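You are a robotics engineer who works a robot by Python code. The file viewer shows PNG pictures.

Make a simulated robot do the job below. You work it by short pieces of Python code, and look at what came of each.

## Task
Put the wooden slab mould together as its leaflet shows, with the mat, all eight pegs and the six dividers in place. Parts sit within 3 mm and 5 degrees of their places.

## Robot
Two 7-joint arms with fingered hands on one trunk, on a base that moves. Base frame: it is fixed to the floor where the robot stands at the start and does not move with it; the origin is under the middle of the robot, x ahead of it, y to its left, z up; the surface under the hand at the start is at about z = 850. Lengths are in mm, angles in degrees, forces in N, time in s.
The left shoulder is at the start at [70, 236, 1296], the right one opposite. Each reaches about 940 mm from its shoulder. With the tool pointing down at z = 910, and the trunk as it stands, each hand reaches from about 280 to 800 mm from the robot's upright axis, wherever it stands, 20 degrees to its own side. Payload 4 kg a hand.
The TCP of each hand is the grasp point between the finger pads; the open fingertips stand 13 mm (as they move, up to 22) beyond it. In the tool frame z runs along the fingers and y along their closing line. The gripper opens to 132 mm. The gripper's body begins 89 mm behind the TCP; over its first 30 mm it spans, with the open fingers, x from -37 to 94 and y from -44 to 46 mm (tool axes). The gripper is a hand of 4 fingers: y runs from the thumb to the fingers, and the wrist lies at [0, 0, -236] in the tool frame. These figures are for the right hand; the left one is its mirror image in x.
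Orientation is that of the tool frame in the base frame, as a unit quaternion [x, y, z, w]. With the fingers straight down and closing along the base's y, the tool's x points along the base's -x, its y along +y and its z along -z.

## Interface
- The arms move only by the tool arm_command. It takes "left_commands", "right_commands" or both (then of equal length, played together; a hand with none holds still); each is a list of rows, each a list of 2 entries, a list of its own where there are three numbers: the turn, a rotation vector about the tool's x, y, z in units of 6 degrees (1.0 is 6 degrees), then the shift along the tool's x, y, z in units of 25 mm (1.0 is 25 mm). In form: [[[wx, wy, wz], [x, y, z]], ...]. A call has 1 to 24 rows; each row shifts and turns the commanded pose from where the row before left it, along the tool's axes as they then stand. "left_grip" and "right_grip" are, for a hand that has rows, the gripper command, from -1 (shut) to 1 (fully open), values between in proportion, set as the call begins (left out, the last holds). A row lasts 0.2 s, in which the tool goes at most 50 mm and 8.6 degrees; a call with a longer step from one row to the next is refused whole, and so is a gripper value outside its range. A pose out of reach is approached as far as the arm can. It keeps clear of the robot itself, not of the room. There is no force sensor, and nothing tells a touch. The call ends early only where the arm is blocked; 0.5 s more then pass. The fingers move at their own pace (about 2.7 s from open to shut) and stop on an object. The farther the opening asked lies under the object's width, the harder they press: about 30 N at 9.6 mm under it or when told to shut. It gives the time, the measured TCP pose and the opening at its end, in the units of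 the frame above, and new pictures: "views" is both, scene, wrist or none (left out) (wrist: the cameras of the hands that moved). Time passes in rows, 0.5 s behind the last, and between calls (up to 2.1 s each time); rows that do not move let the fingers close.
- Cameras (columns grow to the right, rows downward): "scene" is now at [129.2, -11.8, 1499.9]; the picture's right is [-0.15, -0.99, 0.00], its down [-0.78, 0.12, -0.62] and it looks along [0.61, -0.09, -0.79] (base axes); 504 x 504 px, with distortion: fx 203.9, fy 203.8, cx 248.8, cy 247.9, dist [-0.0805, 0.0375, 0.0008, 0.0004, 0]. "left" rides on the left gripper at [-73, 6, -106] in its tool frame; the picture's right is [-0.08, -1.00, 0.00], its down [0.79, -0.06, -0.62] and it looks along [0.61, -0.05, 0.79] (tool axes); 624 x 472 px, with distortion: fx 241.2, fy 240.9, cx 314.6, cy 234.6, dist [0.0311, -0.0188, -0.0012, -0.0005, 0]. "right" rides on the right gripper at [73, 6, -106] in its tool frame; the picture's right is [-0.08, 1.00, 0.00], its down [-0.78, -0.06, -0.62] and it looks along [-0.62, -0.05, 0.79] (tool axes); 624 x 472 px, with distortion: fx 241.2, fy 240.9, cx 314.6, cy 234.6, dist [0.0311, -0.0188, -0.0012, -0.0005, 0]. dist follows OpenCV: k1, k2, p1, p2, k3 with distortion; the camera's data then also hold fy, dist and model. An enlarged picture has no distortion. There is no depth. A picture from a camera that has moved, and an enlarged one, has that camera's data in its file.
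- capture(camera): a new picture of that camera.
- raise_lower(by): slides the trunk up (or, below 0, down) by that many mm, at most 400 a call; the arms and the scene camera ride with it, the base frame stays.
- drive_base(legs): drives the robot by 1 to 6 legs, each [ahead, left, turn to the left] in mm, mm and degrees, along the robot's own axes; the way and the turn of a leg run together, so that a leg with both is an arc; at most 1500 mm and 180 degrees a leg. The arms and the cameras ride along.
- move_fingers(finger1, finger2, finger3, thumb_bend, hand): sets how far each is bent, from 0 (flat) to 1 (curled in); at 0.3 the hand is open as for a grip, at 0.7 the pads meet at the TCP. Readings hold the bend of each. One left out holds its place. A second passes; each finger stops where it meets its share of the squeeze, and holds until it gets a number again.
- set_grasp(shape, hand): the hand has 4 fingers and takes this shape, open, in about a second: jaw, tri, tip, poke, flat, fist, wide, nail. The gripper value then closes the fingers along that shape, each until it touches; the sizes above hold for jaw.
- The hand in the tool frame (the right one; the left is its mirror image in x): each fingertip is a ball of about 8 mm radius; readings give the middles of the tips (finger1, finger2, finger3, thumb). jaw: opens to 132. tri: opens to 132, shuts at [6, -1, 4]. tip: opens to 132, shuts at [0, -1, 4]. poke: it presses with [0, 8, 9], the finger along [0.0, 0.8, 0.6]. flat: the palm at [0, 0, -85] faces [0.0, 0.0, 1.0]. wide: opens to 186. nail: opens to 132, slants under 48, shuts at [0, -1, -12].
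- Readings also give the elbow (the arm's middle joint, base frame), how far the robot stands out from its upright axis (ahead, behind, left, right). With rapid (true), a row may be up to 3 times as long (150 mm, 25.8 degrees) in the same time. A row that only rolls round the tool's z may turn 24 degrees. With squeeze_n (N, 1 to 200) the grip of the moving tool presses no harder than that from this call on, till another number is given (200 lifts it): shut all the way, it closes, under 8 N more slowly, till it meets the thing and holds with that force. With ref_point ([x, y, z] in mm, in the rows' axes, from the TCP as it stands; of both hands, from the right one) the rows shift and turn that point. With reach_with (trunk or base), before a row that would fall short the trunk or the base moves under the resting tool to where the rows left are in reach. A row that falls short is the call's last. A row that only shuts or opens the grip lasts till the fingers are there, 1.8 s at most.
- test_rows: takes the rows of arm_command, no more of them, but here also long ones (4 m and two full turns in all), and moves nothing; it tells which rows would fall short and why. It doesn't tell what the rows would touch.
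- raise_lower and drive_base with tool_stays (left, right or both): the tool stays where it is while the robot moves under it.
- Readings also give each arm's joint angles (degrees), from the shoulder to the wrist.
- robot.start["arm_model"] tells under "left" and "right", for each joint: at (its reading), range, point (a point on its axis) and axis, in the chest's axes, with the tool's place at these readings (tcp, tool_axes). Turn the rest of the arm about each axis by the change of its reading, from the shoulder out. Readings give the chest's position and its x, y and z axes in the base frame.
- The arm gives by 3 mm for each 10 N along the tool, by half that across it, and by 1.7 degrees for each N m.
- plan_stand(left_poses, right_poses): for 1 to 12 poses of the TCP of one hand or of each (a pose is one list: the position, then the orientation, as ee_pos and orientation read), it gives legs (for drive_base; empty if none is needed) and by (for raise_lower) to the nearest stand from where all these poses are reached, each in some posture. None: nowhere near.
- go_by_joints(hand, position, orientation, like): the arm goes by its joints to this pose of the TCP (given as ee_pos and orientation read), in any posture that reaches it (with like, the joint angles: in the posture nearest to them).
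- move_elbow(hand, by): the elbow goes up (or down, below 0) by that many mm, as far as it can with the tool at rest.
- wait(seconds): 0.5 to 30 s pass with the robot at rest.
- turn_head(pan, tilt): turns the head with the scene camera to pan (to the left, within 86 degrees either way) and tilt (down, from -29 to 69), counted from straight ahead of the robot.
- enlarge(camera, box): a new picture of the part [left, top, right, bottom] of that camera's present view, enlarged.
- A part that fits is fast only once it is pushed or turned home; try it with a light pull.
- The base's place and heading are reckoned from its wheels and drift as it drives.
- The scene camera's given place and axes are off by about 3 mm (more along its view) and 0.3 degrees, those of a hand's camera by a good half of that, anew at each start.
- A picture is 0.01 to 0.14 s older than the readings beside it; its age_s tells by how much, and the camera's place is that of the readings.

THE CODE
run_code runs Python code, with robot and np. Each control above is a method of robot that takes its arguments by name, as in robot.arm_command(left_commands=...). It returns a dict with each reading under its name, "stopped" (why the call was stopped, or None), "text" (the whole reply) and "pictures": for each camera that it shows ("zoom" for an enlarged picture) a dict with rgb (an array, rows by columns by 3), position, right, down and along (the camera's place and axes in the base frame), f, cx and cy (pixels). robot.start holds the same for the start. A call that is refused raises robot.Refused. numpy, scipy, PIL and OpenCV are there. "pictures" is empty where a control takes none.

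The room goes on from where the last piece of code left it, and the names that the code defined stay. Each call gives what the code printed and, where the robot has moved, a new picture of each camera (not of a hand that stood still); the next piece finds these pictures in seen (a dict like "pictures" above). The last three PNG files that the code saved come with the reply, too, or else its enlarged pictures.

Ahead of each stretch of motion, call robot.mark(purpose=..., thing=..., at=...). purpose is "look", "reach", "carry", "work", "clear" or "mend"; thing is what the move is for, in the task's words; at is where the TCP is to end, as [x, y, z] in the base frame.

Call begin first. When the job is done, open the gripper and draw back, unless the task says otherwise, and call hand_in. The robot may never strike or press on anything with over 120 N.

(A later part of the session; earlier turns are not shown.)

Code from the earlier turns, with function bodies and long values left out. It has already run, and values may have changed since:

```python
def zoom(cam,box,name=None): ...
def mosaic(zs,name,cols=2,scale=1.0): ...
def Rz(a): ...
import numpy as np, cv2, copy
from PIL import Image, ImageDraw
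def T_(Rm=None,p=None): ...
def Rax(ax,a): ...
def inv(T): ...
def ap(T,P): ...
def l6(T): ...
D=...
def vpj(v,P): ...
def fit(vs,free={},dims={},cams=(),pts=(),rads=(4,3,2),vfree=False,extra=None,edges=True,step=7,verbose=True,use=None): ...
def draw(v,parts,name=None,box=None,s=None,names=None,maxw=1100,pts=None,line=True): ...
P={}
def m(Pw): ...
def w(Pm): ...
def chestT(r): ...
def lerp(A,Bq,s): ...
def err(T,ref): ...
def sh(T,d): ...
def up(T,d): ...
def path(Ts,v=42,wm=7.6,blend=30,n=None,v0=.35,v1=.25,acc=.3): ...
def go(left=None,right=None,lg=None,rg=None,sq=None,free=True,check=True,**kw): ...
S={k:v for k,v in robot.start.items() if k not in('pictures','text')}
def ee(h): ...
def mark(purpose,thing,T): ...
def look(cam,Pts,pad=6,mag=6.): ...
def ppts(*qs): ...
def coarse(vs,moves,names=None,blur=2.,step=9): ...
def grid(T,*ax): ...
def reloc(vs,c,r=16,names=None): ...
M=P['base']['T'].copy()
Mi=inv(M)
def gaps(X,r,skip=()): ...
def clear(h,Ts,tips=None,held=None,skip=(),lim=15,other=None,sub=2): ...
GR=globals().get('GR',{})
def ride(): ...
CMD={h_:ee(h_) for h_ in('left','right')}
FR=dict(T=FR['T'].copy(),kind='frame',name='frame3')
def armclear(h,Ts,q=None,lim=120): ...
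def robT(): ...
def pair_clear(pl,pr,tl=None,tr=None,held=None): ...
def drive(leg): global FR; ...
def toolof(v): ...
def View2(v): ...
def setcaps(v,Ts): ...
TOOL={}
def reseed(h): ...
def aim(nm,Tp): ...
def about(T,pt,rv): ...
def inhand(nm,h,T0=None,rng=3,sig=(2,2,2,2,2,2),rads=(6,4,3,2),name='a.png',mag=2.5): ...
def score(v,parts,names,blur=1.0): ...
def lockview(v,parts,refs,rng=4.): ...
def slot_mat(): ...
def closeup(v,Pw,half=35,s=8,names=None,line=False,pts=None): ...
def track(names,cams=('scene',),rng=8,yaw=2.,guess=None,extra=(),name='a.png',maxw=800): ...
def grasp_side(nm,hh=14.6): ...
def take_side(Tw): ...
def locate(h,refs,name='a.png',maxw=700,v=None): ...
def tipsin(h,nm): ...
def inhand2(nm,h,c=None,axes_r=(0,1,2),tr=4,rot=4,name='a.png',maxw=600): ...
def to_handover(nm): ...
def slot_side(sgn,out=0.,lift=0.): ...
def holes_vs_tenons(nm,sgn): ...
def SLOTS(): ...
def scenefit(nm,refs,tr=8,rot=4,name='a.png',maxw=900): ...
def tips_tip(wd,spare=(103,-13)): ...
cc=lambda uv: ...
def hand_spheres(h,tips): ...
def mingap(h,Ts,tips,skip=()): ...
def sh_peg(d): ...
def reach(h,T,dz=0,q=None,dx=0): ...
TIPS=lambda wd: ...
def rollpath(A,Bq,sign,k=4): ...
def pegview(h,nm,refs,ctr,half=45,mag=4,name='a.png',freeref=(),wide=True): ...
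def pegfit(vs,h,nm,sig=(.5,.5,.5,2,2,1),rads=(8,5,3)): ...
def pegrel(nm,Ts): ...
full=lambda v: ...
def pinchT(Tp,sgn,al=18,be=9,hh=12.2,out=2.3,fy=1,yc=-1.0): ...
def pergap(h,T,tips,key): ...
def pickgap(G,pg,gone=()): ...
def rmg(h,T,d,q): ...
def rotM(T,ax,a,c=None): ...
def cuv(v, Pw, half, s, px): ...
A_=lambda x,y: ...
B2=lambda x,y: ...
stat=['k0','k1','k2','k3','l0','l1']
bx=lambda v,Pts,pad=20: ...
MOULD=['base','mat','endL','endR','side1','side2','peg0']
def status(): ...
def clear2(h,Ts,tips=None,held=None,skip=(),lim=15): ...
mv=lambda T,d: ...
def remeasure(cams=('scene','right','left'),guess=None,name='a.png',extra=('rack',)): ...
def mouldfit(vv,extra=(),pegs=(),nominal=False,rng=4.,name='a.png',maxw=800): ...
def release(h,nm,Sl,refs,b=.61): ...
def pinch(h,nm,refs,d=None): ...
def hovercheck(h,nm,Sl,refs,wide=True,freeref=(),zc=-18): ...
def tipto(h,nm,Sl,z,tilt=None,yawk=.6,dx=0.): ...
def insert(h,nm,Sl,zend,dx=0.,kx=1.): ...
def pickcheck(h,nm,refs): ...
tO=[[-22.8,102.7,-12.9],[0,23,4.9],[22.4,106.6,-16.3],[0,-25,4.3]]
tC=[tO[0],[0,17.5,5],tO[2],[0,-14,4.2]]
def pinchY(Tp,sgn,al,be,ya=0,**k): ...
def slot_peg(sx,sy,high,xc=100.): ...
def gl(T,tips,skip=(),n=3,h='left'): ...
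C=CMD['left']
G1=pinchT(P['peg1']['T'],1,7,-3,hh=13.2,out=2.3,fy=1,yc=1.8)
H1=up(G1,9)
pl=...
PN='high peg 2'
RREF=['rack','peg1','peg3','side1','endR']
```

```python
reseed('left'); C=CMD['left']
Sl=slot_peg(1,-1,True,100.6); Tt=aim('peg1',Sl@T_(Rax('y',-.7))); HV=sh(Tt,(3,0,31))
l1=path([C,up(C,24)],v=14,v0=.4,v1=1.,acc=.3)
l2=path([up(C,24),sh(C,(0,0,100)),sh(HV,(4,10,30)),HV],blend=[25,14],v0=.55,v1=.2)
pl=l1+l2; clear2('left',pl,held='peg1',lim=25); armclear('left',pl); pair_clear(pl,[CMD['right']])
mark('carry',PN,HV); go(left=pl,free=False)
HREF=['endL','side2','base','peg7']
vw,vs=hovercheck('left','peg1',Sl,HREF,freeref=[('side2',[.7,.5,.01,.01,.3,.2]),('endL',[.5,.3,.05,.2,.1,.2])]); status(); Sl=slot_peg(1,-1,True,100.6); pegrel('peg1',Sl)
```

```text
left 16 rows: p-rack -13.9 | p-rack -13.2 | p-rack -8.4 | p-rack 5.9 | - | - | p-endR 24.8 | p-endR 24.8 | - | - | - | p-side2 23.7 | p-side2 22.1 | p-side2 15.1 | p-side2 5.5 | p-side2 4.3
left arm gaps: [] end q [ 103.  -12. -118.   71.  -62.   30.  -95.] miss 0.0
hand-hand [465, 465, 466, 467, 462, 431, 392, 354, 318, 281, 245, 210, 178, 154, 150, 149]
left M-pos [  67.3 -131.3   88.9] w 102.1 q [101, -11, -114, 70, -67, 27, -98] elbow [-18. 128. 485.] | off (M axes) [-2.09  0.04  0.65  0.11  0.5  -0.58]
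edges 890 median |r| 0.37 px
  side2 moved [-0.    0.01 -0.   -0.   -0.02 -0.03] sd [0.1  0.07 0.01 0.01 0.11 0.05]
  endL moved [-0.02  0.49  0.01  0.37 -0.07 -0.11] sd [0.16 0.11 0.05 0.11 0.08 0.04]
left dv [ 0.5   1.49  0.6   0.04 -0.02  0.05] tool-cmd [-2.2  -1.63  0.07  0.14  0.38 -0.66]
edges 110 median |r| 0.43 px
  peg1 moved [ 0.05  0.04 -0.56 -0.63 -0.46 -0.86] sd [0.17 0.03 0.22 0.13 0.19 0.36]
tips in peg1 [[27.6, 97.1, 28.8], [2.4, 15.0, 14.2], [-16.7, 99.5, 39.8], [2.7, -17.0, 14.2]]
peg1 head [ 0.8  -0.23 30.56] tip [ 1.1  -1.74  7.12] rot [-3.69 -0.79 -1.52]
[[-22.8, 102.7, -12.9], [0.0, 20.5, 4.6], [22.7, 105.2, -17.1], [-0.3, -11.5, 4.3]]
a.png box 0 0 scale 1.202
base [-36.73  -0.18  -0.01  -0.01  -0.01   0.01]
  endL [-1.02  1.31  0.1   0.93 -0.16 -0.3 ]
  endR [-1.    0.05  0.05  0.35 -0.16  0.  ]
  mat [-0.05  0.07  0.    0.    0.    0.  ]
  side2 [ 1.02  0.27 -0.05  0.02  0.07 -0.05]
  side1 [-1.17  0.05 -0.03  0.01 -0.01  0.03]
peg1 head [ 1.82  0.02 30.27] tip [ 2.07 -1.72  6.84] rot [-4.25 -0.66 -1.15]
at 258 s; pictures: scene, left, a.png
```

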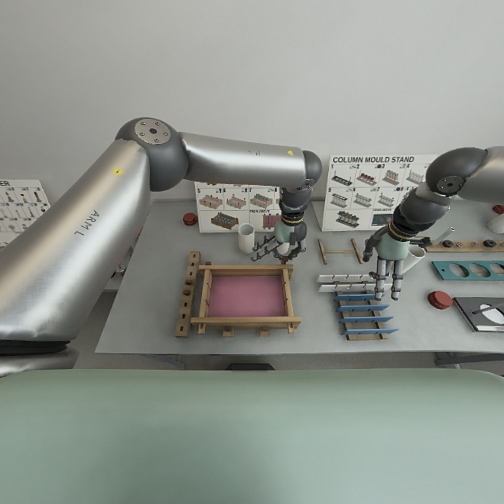

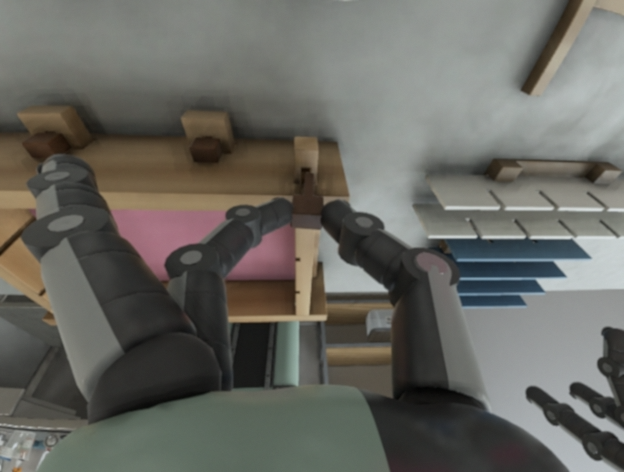

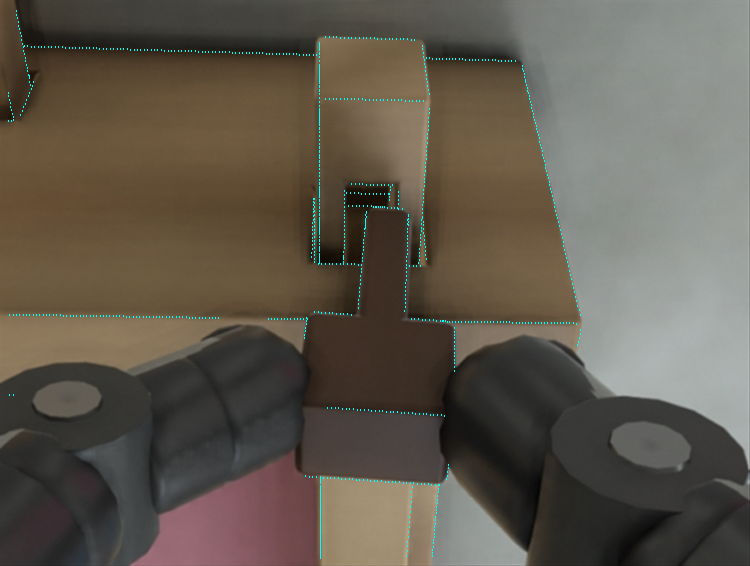

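```python
Sl=slot_peg(1,-1,True,101.)
reseed('left'); T1=tipto('left','peg1',Sl,2.5,tilt=-.7,dx=0.); pl=path([CMD['left'],T1],v=6,wm=1.8,n=3); clear2('left',pl,held='peg1')
go(left=pl,free=False); vw,vs=hovercheck('left','peg1',Sl,HREF,wide=False)
```

```text
left 5 rows: p-side2 1.9 | p-side2 1.5 | p-side2 1.1 | p-side2 0.7 | p-side2 0.6
left M-pos [  67.6 -131.3   84.9] w 102.1 q [101, -15, -116, 66, -69, 28, -98] elbow [-24. 107. 484.] | off (M axes) [ 1.76  2.42  1.19 -0.06 -0.29  0.16]
edges 812 median |r| 0.57 px
left dv [ 1.   -1.07 -0.77 -0.1  -0.14  0.07] tool-cmd [ 0.51  1.27 -0.37 -0.06 -0.22  0.06]
edges 113 median |r| 0.48 px
  peg1 moved [-0.   -0.01 -0.41 -0.07 -1.24 -0.18] sd [0.18 0.03 0.23 0.13 0.19 0.38]
tips in peg1 [[28.0, 97.1, 28.7], [2.7, 15.0, 14.6], [-16.1, 99.4, 40.7], [3.1, -17.0, 14.6]]
peg1 head [ 0.46  1.52 25.17] tip [1.17 1.17 1.69] rot [-0.83 -1.73 -0.57]
[[-22.8, 102.7, -12.9], [0.0, 20.5, 4.6], [22.7, 105.2, -17.1], [-0.3, -11.5, 4.3]]
a.png box 0 0 scale 1.202
at 259 s; pictures: scene, left, a.png
```

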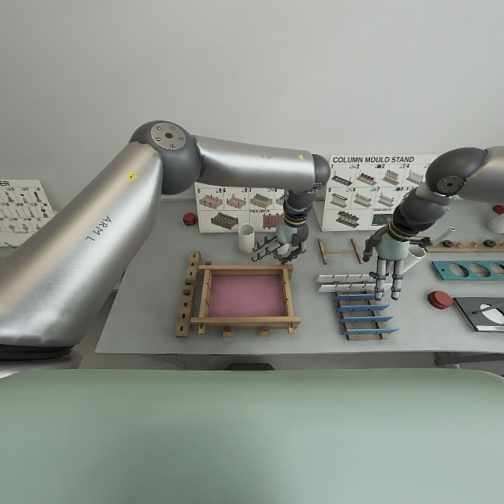

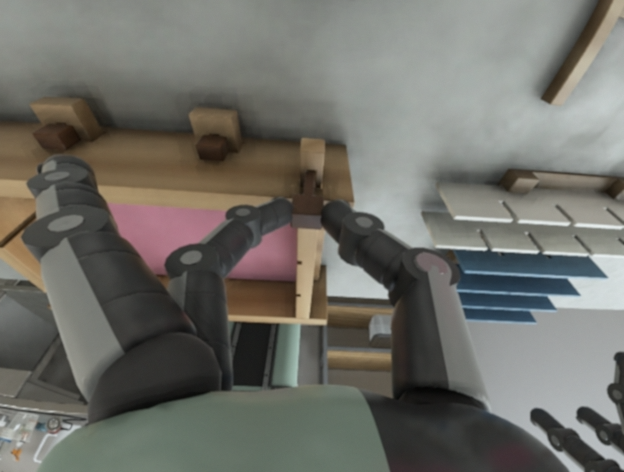

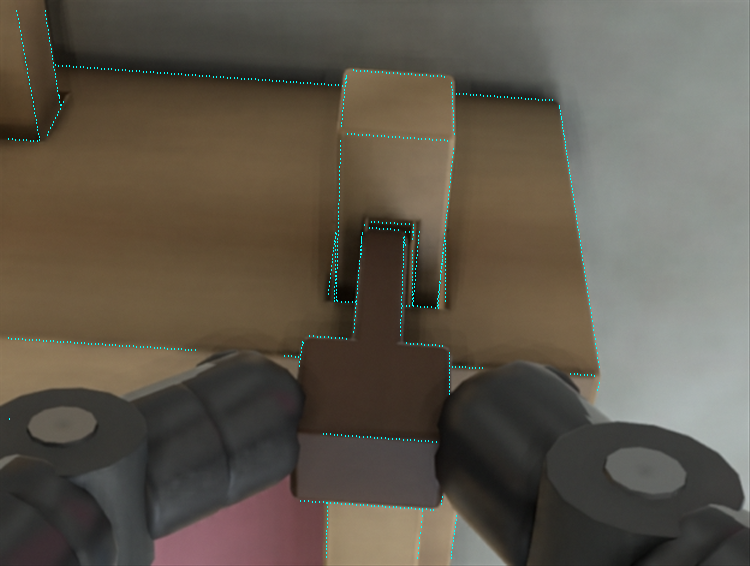

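```python
def insert(h,nm,Sl,zend,dx=0.,dy=0.):
    d=inv(Sl)@P[nm]['T']; tip=ap(d,[0,0,-D['psl']]); C=CMD[h]; Rb=P['base']['T'][:3,:3]; ax,ay=dx-tip[0],dy-tip[1]; drop=d[2,3]-zend; t0=tip[2]
    sl=(d[1,3]-tip[1])/D['psl']; zs=[0.,max(t0-1.,.3),t0+1.5]
    while zs[-1]<drop-5.5: zs.append(zs[-1]+4.5)
    zs+= [drop-1.2,drop] if drop-zs[-1]>2.4 else [drop]
    return [mv(C,Rb@np.array([ax,ay-.5*sl*max(z-t0,0),-z])) for z in zs]
pl=insert('left','peg1',Sl,4.5,dx=-.1,dy=.3); go(left=pl,free=False); vw,vs=hovercheck('left','peg1',Sl,HREF,wide=False,zc=0)
```

```text
left M-pos [  64.9 -132.3   63.7] w 102.1 q [99, -16, -117, 65, -68, 28, -98] elbow [-25. 103. 469.] | off (M axes) [ 0.36  2.44  0.66 -0.06 -0.18  0.27]
edges 709 median |r| 0.71 px
left dv [ 0.95 -0.29  0.33  0.13  0.09  0.14] tool-cmd [ 1.32  0.97 -0.45 -0.14 -0.38  0.11]
edges 81 median |r| 0.27 px
  peg1 moved [-0.08  0.26 -0.04  1.   -0.08 -0.21] sd [0.19 0.03 0.22 0.16 0.28 0.27]
tips in peg1 [[27.7, 97.4, 27.0], [2.7, 15.0, 14.4], [-16.3, 99.8, 39.1], [3.3, -17.0, 14.9]]
peg1 head [-0.08  0.11  4.39] tip [  0.73   0.15 -19.09] rot [ 0.1  -1.98 -0.71]
[[-22.8, 102.7, -12.9], [0.0, 20.5, 4.6], [22.7, 105.2, -17.1], [-0.3, -11.5, 4.3]]
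a.png box 0 0 scale 1.202
at 261 s; pictures: scene, left, a.png
```

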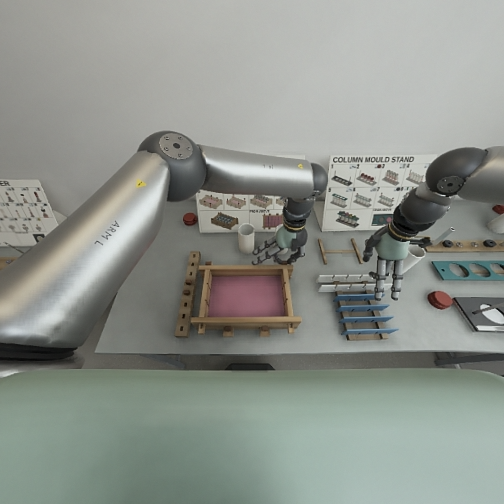

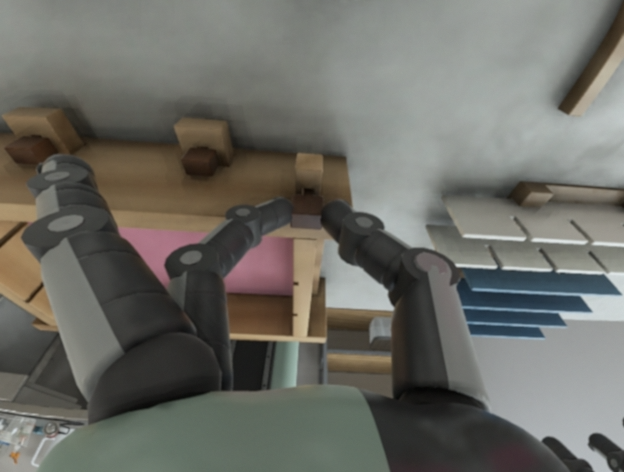

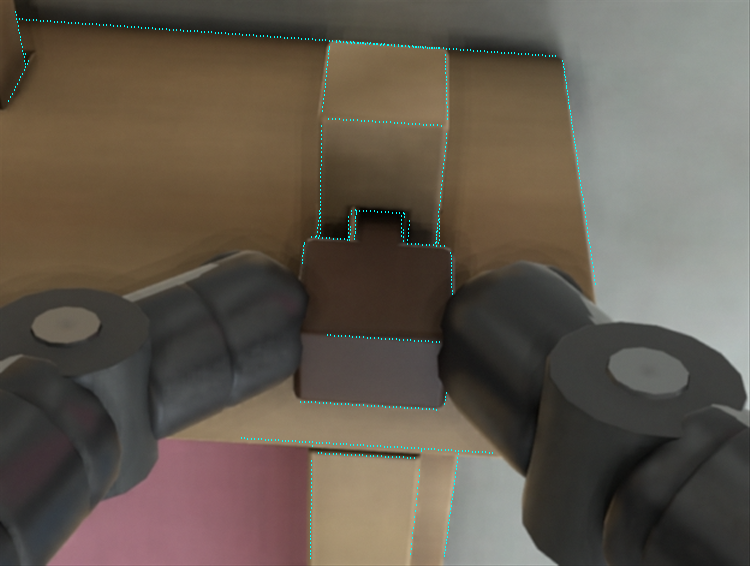

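```python
vw,vs=release('left','peg1',slot_peg(1,-1,True,101.),HREF,b=.6)
for pg in ('peg3','peg4'):
  for al in (3,6):
    for be in (-3,):
        k=dict(hh=13.2,out=2.3,fy=1,yc=2.5); G=pinchT(P[pg]['T'],-1,al,be,**k)
        print(pg,al,be,gl(G,tO,(pg,)),[gl(up(pinchT(slot_peg(-1,sy,True,100),-1,al,be,**k),4),tC,(pg,),3) for sy in (1,-1)])
CH0=FR['T']@chestT(S)
k=dict(hh=13.2,out=2.3,fy=1,yc=2.5); qn=[100,30,-120,130,-64,-10,-90]
jobs=[('G4','left',pinchT(P['peg4']['T'],-1,3,-3,**k),qn),('G3','left',pinchT(P['peg3']['T'],-1,3,-3,**k),qn)]+[('NH%+d+%d'%(sy,z),'left',up(pinchT(slot_peg(-1,sy,True),-1,3,0,**k),z),qn) for sy in (1,-1) for z in (4,35,55)]
print(' '*14+' '.join('%-8s'%j[0] for j in jobs))
for d in ((0,0,0),(0,0,60),(0,0,120),(-65,0,0),(-65,0,50),(-100,0,0),(-65,-50,0)):
    print('%-13s'%(d,),' '.join('%-8s'%rmg(h,T,d,q) for _,h,T,q in jobs))
```

```text
[[-22.8, 102.7, -12.9], [0.5, 25.2, 5.1], [22.7, 105.2, -17.1], [-0.1, -25.0, 3.0]]
edges 797 median |r| 0.49 px
left dv [-0.43 -0.06  0.21  0.02 -0.08  0.09] tool-cmd [ 1.    1.32 -0.91 -0.1  -0.34  0.06]
edges 97 median |r| 0.58 px
  peg1 moved [-0.32 -0.02 -0.48  0.6  -0.58 -0.46] sd [0.24 0.04 0.28 0.2  0.33 0.34]
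peg1 head [-0.32 -0.02 -0.48] tip [ -0.08   0.22 -23.98] rot [ 0.6  -0.58 -0.46]
a.png box 0 0 scale 1.122
peg3 3 -3 [('rack', 3.9), ('endR', 4.3), ('base', 20.8)] [[('side1', 1.4), ('endR', 9.5), ('mat', 50.7)], [('side1', 1.5), ('endL', 9.6), ('mat', 48.8)]]
peg3 6 -3 [('rack', 3.9), ('endR', 4.3), ('base', 20.8)] [[('side1', 1.3), ('endR', 9.5), ('mat', 50.7)], [('side1', 1.4), ('endL', 9.6), ('mat', 48.8)]]
peg4 3 -3 [('rack', 3.9), ('endR', 4.1), ('side2', 20.1)] [[('side1', 1.4), ('endR', 9.5), ('mat', 50.7)], [('side1', 1.5), ('endL', 9.6), ('mat', 48.8)]]
peg4 6 -3 [('rack', 3.9), ('endR', 4.1), ('base', 20.6)] [[('side1', 1.3), ('endR', 9.5), ('mat', 50.7)], [('side1', 1.4), ('endL', 9.6), ('mat', 48.8)]]
              G4       G3       NH+1+4   NH+1+35  NH+1+55  NH-1+4   NH-1+35  NH-1+55 
(0, 0, 0)     17(j5)   16(j5)   X13(4)   X33(4)   X43(4)    5(j2)    6(j2)    7(j2)  
(0, 0, 60)    19(j5)   19(j5)    5(j4)    1(j4)   X 7(4)    5(j2)    5(j2)    5(j2)  
(0, 0, 120)   24(j5)   23(j5)   14(j4)    9(j4)    6(j4)    7(j2)    6(j2)    6(j2)  
(-65, 0, 0)   18(j5)   17(j5)    8(j4)    6(j4)    5(j4)    9(j2)   10(j2)   10(j2)  
(-65, 0, 50)  20(j5)   19(j5)   14(j4)   10(j4)    8(j4)    9(j2)    9(j2)    9(j2)  
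(-100, 0, 0)  18(j5)   18(j5)   15(j4)   12(j4)   11(j4)   11(j2)   11(j2)   11(j2)  
(-65, -50, 0) 18(j5)   17(j5)    6(j4)    3(j4)    2(j4)   16(j2)   17(j2)   17(j2)
at 263 s; pictures: scene, left, a.png
```

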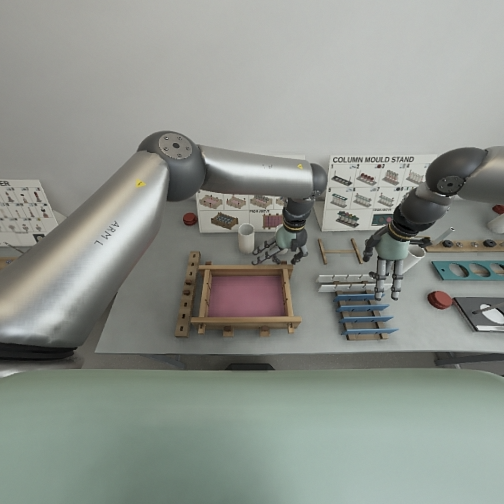

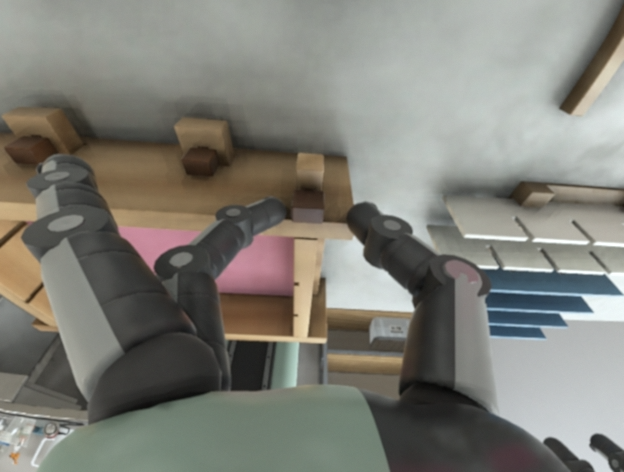

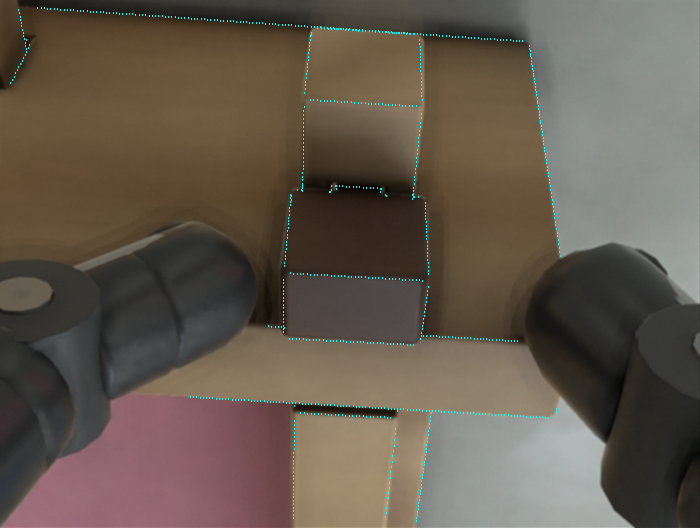

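```python
P['peg1']['T']=slot_peg(1,-1,True,101.); MOULD.append('peg1')
reseed('left'); C=CMD['left']; kN=dict(hh=13.,out=2.3,fy=1,yc=2.5)
G4=pinchT(P['peg4']['T'],-1,4,-3,**kN); E=sh(G4,(80,0,72))
pl=path([C,sh(C,(2,0,22)),sh(lerp(C,E,.1),(5,0,42)),sh(lerp(C,E,.8),(0,0,22)),E],blend=[8,22,30],v0=.25); clear2('left',pl,lim=25); armclear('left',pl)
clear('left',[E,sh(E,(-80,0,0))],sub=8,lim=30); clear('right',[CMD['right'],sh(CMD['right'],(-80,0,0))],sub=8,lim=30)
PN='high peg 3'; mark('reach',PN,G4); go(left=pl,free=False)
def after_drive(name='a.png'):
    vS=look('scene',ppts('base','side1','side2','endL','endR','l1','k0','rack'),pad=14); View2(vS); setcaps(vS,{})
    reloc([(vS,P)],P['base']['T'][:3,3],r=10,names=MOULD+stat)
    fit([(vS,P)],[(FR,[3,3,1,.1,.1,.3])],rads=(4,3,2),use=stat+['rack']+MOULD); print(l6(Mi@robT()))
    for h in CMD: CMD[h]=ee(h)
r=drive([-80,0,0]); print(S['robot x, y, heading'], r['text'][:200] if r['stopped'] else ''); after_drive()
vv=remeasure(); mouldfit(vv,pegs=['peg0','peg2'],rng=0,maxw=900)
```

```text
left 12 rows: side2 2.2 | peg1 12.4 | - | - | - | - | - | - | - | - | - | -
left arm gaps: [] end q [ 108.   40. -121.  109.  -63.    5. -113.] miss 0.0
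left gaps: hand-side2 29.9@1 of 1
right gaps: all > 30 of 1
left M-pos [ 94.9 195.2  90.7] w 117.7 q [110, 39, -123, 109, -62, 6, -112] elbow [-70. 424. 514.] | off (M axes) [ 0.79  0.85 -0.3  -0.17  0.35 -0.25]
[145.5, 1.2, -10.9] 
frame [-4.66 -0.04  0.1   0.05 -0.01  0.58]
edges 1835 median |r| 0.30 px
  frame moved [ 0.06 -1.73 -0.64 -0.06 -0.    0.05] sd [0.58 0.32 0.42 0.03 0.04 0.01]
[-506.28   -3.83 -875.61   -0.     -0.02   -0.26]
right [-1.03 -0.27 -2.2  -0.04 -0.15 -0.01]
left [ 0.3   0.48 -0.88  0.1   0.08 -0.06]
base [-36.62   0.15  -0.01  -0.01  -0.02   0.12]
  endL [-0.56  0.55  0.1   0.74  0.01 -0.02]
  endR [-0.9  -0.    0.08  0.33  0.08 -0.25]
  mat [-0.08 -0.29  0.   -0.    0.   -0.16]
  side2 [ 1.45 -0.23 -0.06  0.02 -0.33 -0.07]
  side1 [-1.33  0.37 -0.09  0.09  0.04 -0.  ]
  peg0 [-101.39  -55.19    0.61    0.86   -0.43    0.28]
  peg2 [-101.52   54.65   -0.3    -0.29    2.34    0.74]
at 267 s; pictures: scene, right, left, a.png
```

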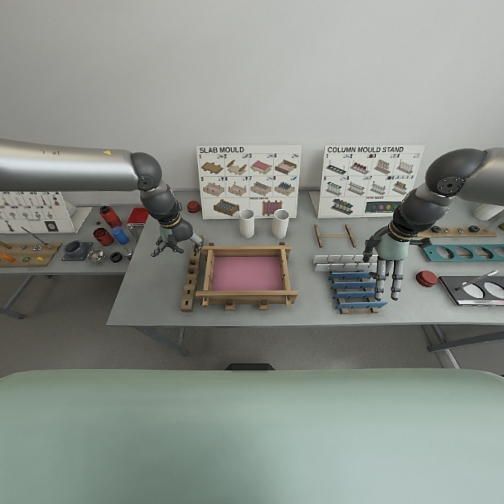

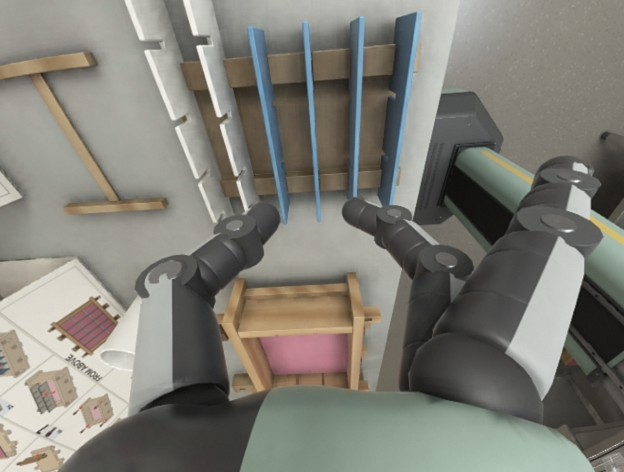

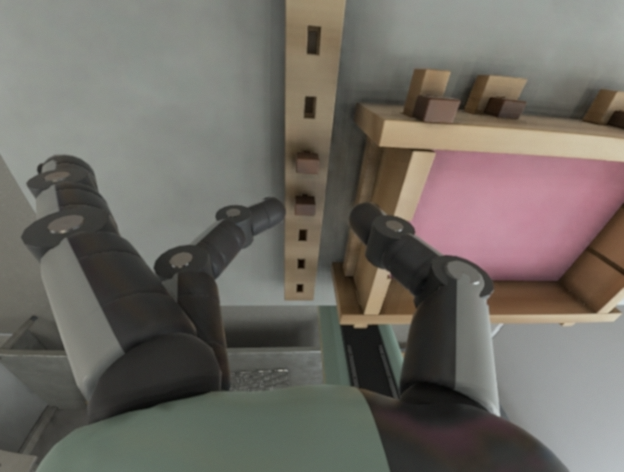

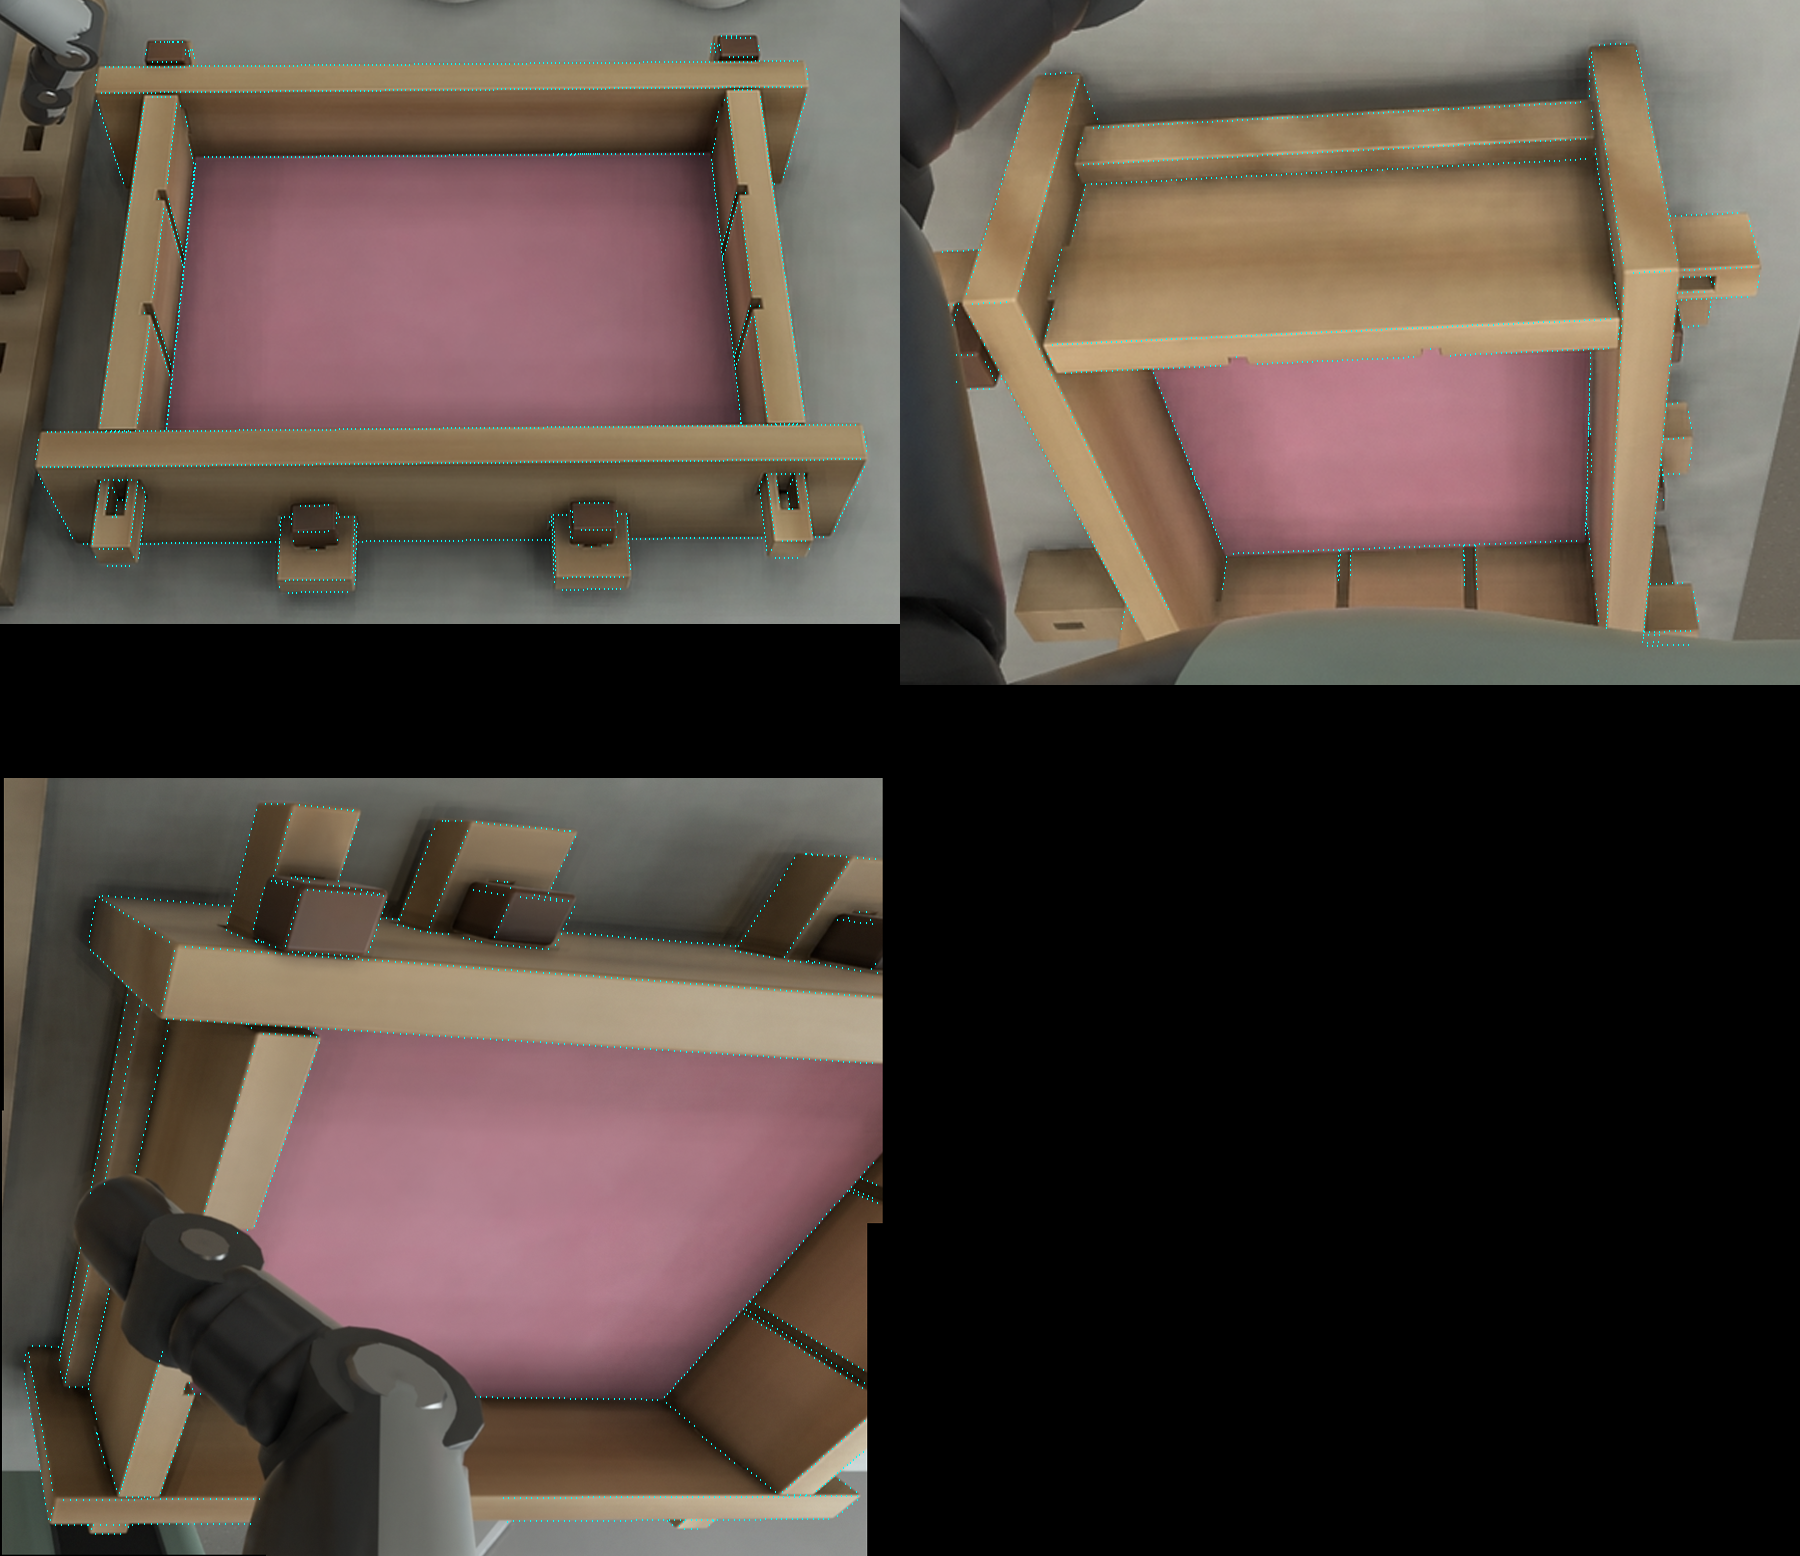

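```python
vh=look('left',np.array([w([54.7,196.7,1.4]),w([92.7,196.7,1.4])]),pad=16,mag=6); View2(vh); vh['dv']=vv[2]['dv']; vh['T']=vv[2]['T']
def ortho(v,T,xs,ys,res=10):
    X,Y=np.meshgrid(np.arange(xs[0],xs[1],1/res),np.arange(ys[0],ys[1],1/res)); uv=vpj(v,ap(T,np.c_[X.ravel(),Y.ravel(),0*X.ravel()])).astype('float32')
    return cv2.remap(np.asarray(v['p']['rgb']).astype('uint8'),uv[:,0].reshape(X.shape),uv[:,1].reshape(X.shape),cv2.INTER_CUBIC)
o=ortho(vh,M@T_(None,[73.7,196.7,1.4]),(-35,35),(-20,20),15); Image.fromarray(o).save('a.png')
z=zoom('scene',[258,196,258+32,196+26]); Image.fromarray(np.asarray(z['rgb']).astype('uint8')).save('b.png')
print([Image.open(f).size for f in ('leaf.png','l1.png','l2.png','l3.png')])
```

```text
[(504, 504), (1008, 1008), (1008, 1008), (1008, 504)]
at 267 s; pictures: a.png, b.png
```

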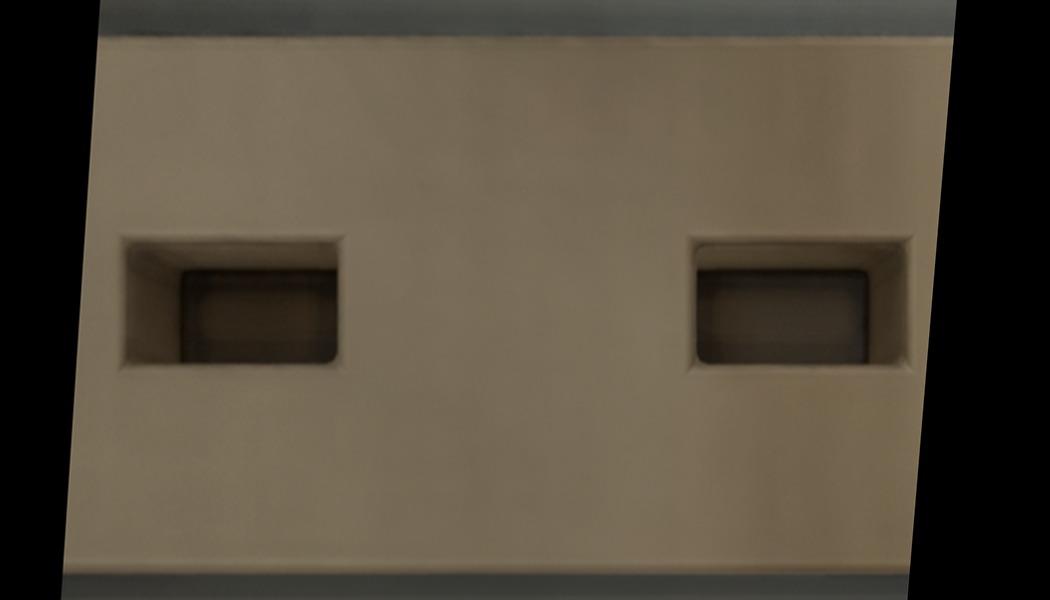

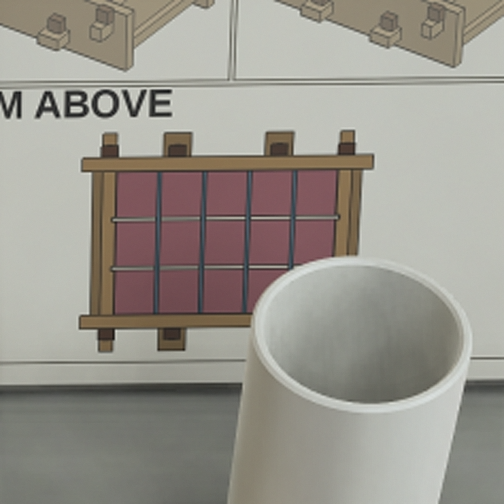

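View /leaf.png

```text
The path /leaf.png does not exist. Please provide a valid path.
```

```python
RREF=['rack','peg4','peg3','side2','side1','endR','base']
vwl,vsl=pegview('left','peg4',RREF,ap(P['peg4']['T'],[-15,0,8]),half=40,freeref=[(k,[1,.6,.05,.2,.2,1]) for k in ('peg4','peg3')]); print([l6(Mi@P[k]['T']).round(1) for k in ('peg4','peg3')])
for k in ('peg4','peg3'): P[k]['T']=M@T_(None,np.r_[m(P[k]['T'][:3,3])[:2],1.4])
reseed('left'); C=CMD['left']; G4=pinchT(P['peg4']['T'],-1,4,-3,**kN); H4=up(G4,7)
pl=path([C,up(G4,30),H4],v=25,blend=12,v1=.15,acc=.25); clear2('left',pl)
mark('reach',PN,G4); go(left=pl,free=False); pickcheck('left','peg4',RREF); print(S['left_fingertips'],gl(TOOL['left'],S['left_fingertips']))
```

```text
edges 1397 median |r| 0.42 px
  peg4 moved [ 0.01  0.13 -0.   -0.08 -0.05  0.47] sd [0.08 0.07 0.05 0.19 0.2  0.41]
  peg3 moved [-0.    0.01  0.    0.02 -0.03 -0.05] sd [0.1  0.06 0.05 0.19 0.2  0.43]
left dv [ 0.38 -0.24 -0.89 -0.09  0.07 -0.05] tool-cmd [ 0.83 -1.52  0.98  0.    0.14  0.11]
[array([ 16.2, 197.1,   1.4,  -0.1,  -0.1,   0.9]), array([-21.6, 196.8,   1.4,   0. ,  -0.1,  -0.2])]
left 6 rows: - | - | - | peg4 11.2 | peg4 6.6 | peg4 5.9
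left M-pos [ 14.4 196.7  24.7] w 117.7 q [102, 38, -125, 105, -56, -1, -115] elbow [-136.  417.  476.] | off (M axes) [ 0.76  1.94 -1.18  0.02  0.13 -0.27]
edges 1325 median |r| 0.45 px
  peg4 moved [ 0.08  0.02  0.01  0.01 -0.12  0.13] sd [0.08 0.05 0.05 0.17 0.19 0.29]
left dv [ 0.04 -1.18  0.38 -0.26  0.12 -0.1 ] tool-cmd [ 0.75  0.53 -1.43 -0.1   0.16  0.03]
tips in peg4 [[22.8, 101.1, 31.7], [-1.4, 23.3, 16.6], [-22.8, 104.9, 32.9], [-2.7, -29.9, 20.5]]
[ 16.32 197.01   1.41   0.05  -0.24   1.56]
a.png box 0 0 scale 0.962
[[-22.8, 102.7, -12.9], [0.5, 25.2, 5.1], [22.7, 105.2, -17.1], [0.3, -28.1, 4.1]] [('endR', 5.7), ('peg4', 6.4), ('rack', 9.5)]
at 269 s; pictures: scene, left, a.png
```

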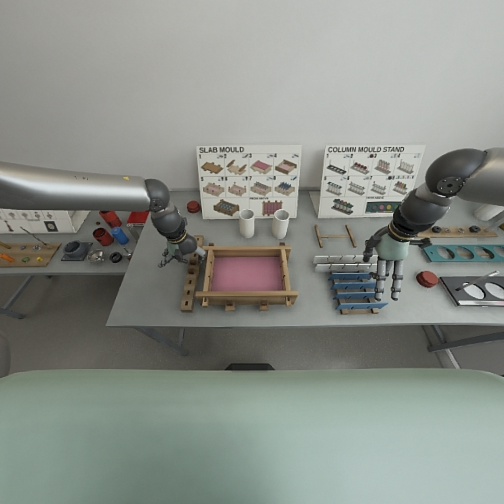

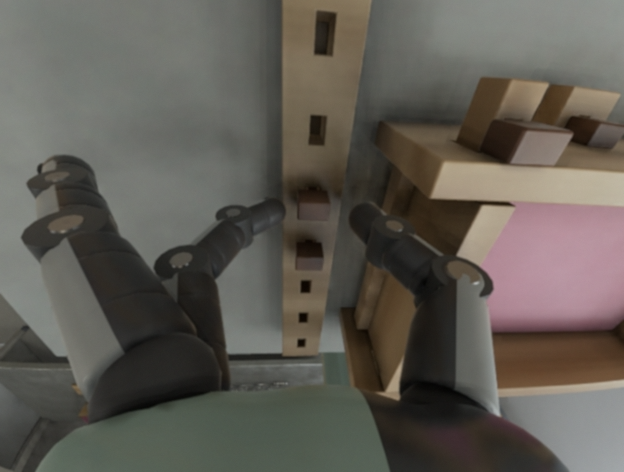

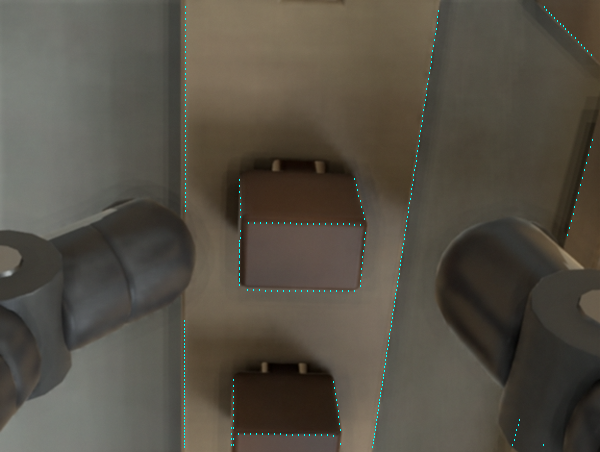

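```python
P['peg4']['T']=M@T_(Rz(.3),[16.3,197.,1.4])
go(left=[sh(CMD['left'],(-.3,.3,-3.2)),sh(CMD['left'],(-.4,.3,-5.3))],free=False); pinch('left','peg4',RREF)
```

```text
left M-pos [ 15.4 196.4  18.1] w 117.7 q [100, 38, -124, 105, -57, -1, -116] elbow [-137.  421.  470.] | off (M axes) [ 2.14  1.31 -2.48 -0.08  0.01 -0.15]
[[-22.8, 102.7, -12.9], [0.4, 17.6, 5.9], [22.7, 105.2, -17.1], [0.3, -12.8, 3.6]]
edges 1099 median |r| 0.44 px
left dv [ 1.26 -2.15  0.44 -0.15  0.18 -0.06] tool-cmd [ 1.56  0.19 -1.01 -0.12  0.12 -0.01]
edges 58 median |r| 0.53 px
  peg4 moved [ 0.35  0.87 -0.02 -1.25 -1.49  0.35] sd [0.21 0.13 0.19 0.68 0.59 0.7 ]
tips in peg4 [[21.9, 99.9, 28.7], [-1.4, 14.4, 11.7], [-23.7, 102.9, 30.9], [-1.7, -15.9, 15.0]]
[ 16.64 197.87   1.38  -1.25  -1.49   0.65]
a.png box 0 0 scale 0.962
at 271 s; pictures: scene, left, a.png
```

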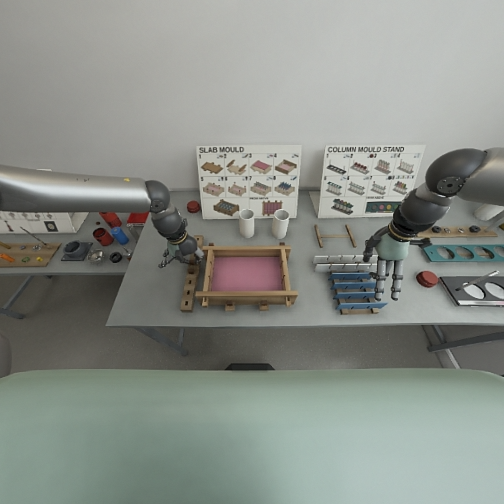

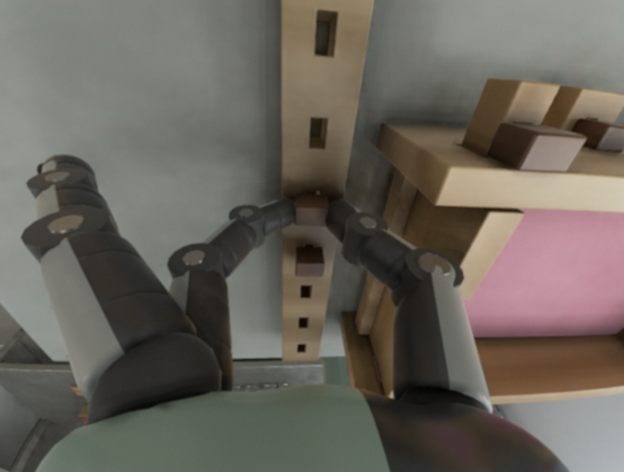

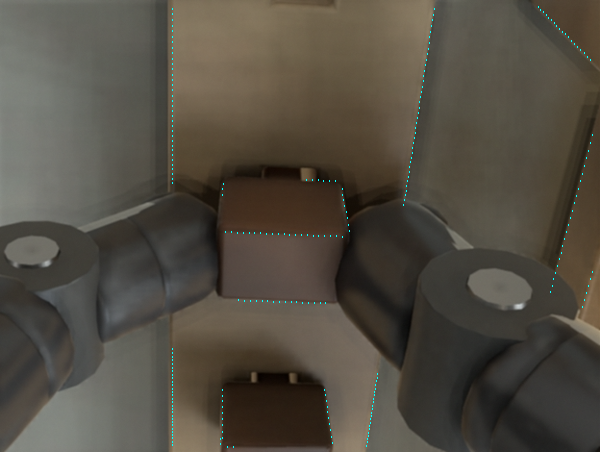

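```python
reseed('left'); C=CMD['left']
Sl=slot_peg(-1,1,True,99.8); Tt=aim('peg4',Sl@T_(None,[0,0,12])@T_(Rax('x',1.5)@Rax('y',-.8))@T_(None,[0,0,-12])); HV=sh(Tt,(-4,0,31))
l1=path([C,up(C,24)],v=14,v0=.4,v1=1.,acc=.3)
l2=path([up(C,24),sh(C,(0,0,98)),sh(HV,(-6,2,28)),HV],blend=[25,12],v0=.55,v1=.2)
pl=l1+l2; clear2('left',pl,held='peg4',lim=25); armclear('left',pl)
mark('carry',PN,HV); go(left=pl,free=False)
def hover2(h,nm,Sl,refs,wide=True,zc=-8,freeref=()):
    """held peg against its mortise, own camera and scene camera together"""
    ride(); vw,vs=pegview(h,nm,refs,ap(P[nm]['T'],[0,0,zc]),half=50)
    vS=look('scene',np.vstack([ap(Sl,[[0,0,0],[0,0,50],[-25,0,-20]]),ppts('side1','peg0','peg2')]),pad=6); View2(vS); setcaps(vS,{h:TOOL[h]})
    fit([(vS,{**P,nm:dict(P[nm],skip=True)})],[],rads=(4,3,2),vfree=True,use=refs,verbose=False)
    if wide:
        a=np.arange(-3,3.1,.4); P[nm]['T']=coarse([(vs,P),(vS,P)],grid(P[nm]['T']@T_(None,[0,0,12]),0,a,0,np.arange(-4,4.1,.8),0,0),[nm],blur=2,step=8)@P[nm]['T']
    fit([(vw,P),(vs,P),(vS,P)],[(P[nm],[.6,1,.6,1.5,1.5,1])]+[(P[k],s_) for k,s_ in freeref],rads=(6,4,3),vfree=True,use=refs+[nm],step=5)
    TOOL[h]=toolof(vw); GR[nm]=(h,inv(TOOL[h])@P[nm]['T']); tipsin(h,nm); pegrel(nm,Sl); print('tool-cmd',err(TOOL[h],CMD[h]).round(2))
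    mosaic([draw(vs,P,maxw=700,box=full(vs),names=[nm]+refs),closeup(vS,ap(Sl,[0,0,12]),half=55,s=4.8,line=False),closeup(vS,ap(Sl,[0,0,12]),half=55,s=4.8,line=True,names=[nm]+refs)],'a.png',cols=3); return vw,vs,vS
HREF=['endR','side1','base','peg2','mat']; vw,vs,vS=hover2('left','peg4',Sl,HREF)
```

```text
left 12 rows: p-rack -14.0 | p-rack -13.3 | p-rack -8.3 | p-rack 5.5 | - | - | - | - | p-side1 20.6 | p-side1 14.1 | p-side1 6.3 | p-side1 4.7
left arm gaps: [] end q [ 111.   29. -121.  136.  -64.   -4.  -79.] miss 0.0
left M-pos [-142.9  125.4   87.6] w 103.1 q [108, 31, -117, 136, -67, -5, -80] elbow [-120.  382.  516.] | off (M axes) [ 0.17  0.63 -0.38  0.13 -0.02 -0.21]
edges 975 median |r| 0.61 px
left dv [ 1.41 -0.27  0.06  0.03 -0.02 -0.16] tool-cmd [ 1.14 -0.52 -0.45  0.06 -0.07 -0.07]
edges 2006 median |r| 0.55 px
  peg4 moved [-0.02 -0.08 -0.41  0.72  1.31 -0.38] sd [0.11 0.04 0.21 0.12 0.15 0.32]
tips in peg4 [[20.5, 97.7, 33.8], [-1.7, 15.0, 12.6], [-25.2, 100.3, 35.1], [-2.2, -15.4, 14.3]]
peg4 head [-2.71  1.01 30.2 ] tip [-2.89  0.64  6.71] rot [-0.92  0.43 -0.5 ]
tool-cmd [ 1.13 -0.51 -0.45  0.06 -0.09 -0.08]
at 274 s; pictures: scene, left
```

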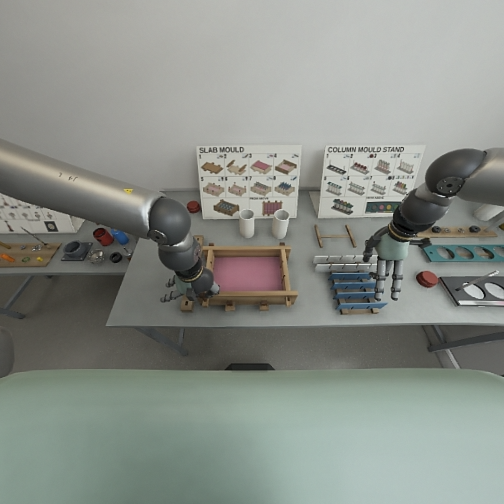

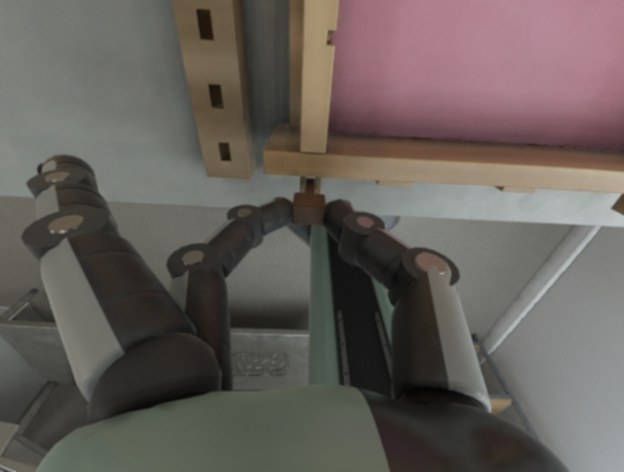

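```python
def pic2(vs,vS,nm,Sl,refs): mosaic([draw(vs,P,maxw=620,box=full(vs),names=[nm]+refs),closeup(vS,ap(Sl,[0,0,12]),half=55,s=4.3,line=False),closeup(vS,ap(Sl,[0,0,12]),half=55,s=4.3,line=True,names=[nm]+refs)],'a.png',cols=3)
pic2(vs,vS,'peg4',Sl,HREF)
```

```text
at 274 s; pictures: a.png
```

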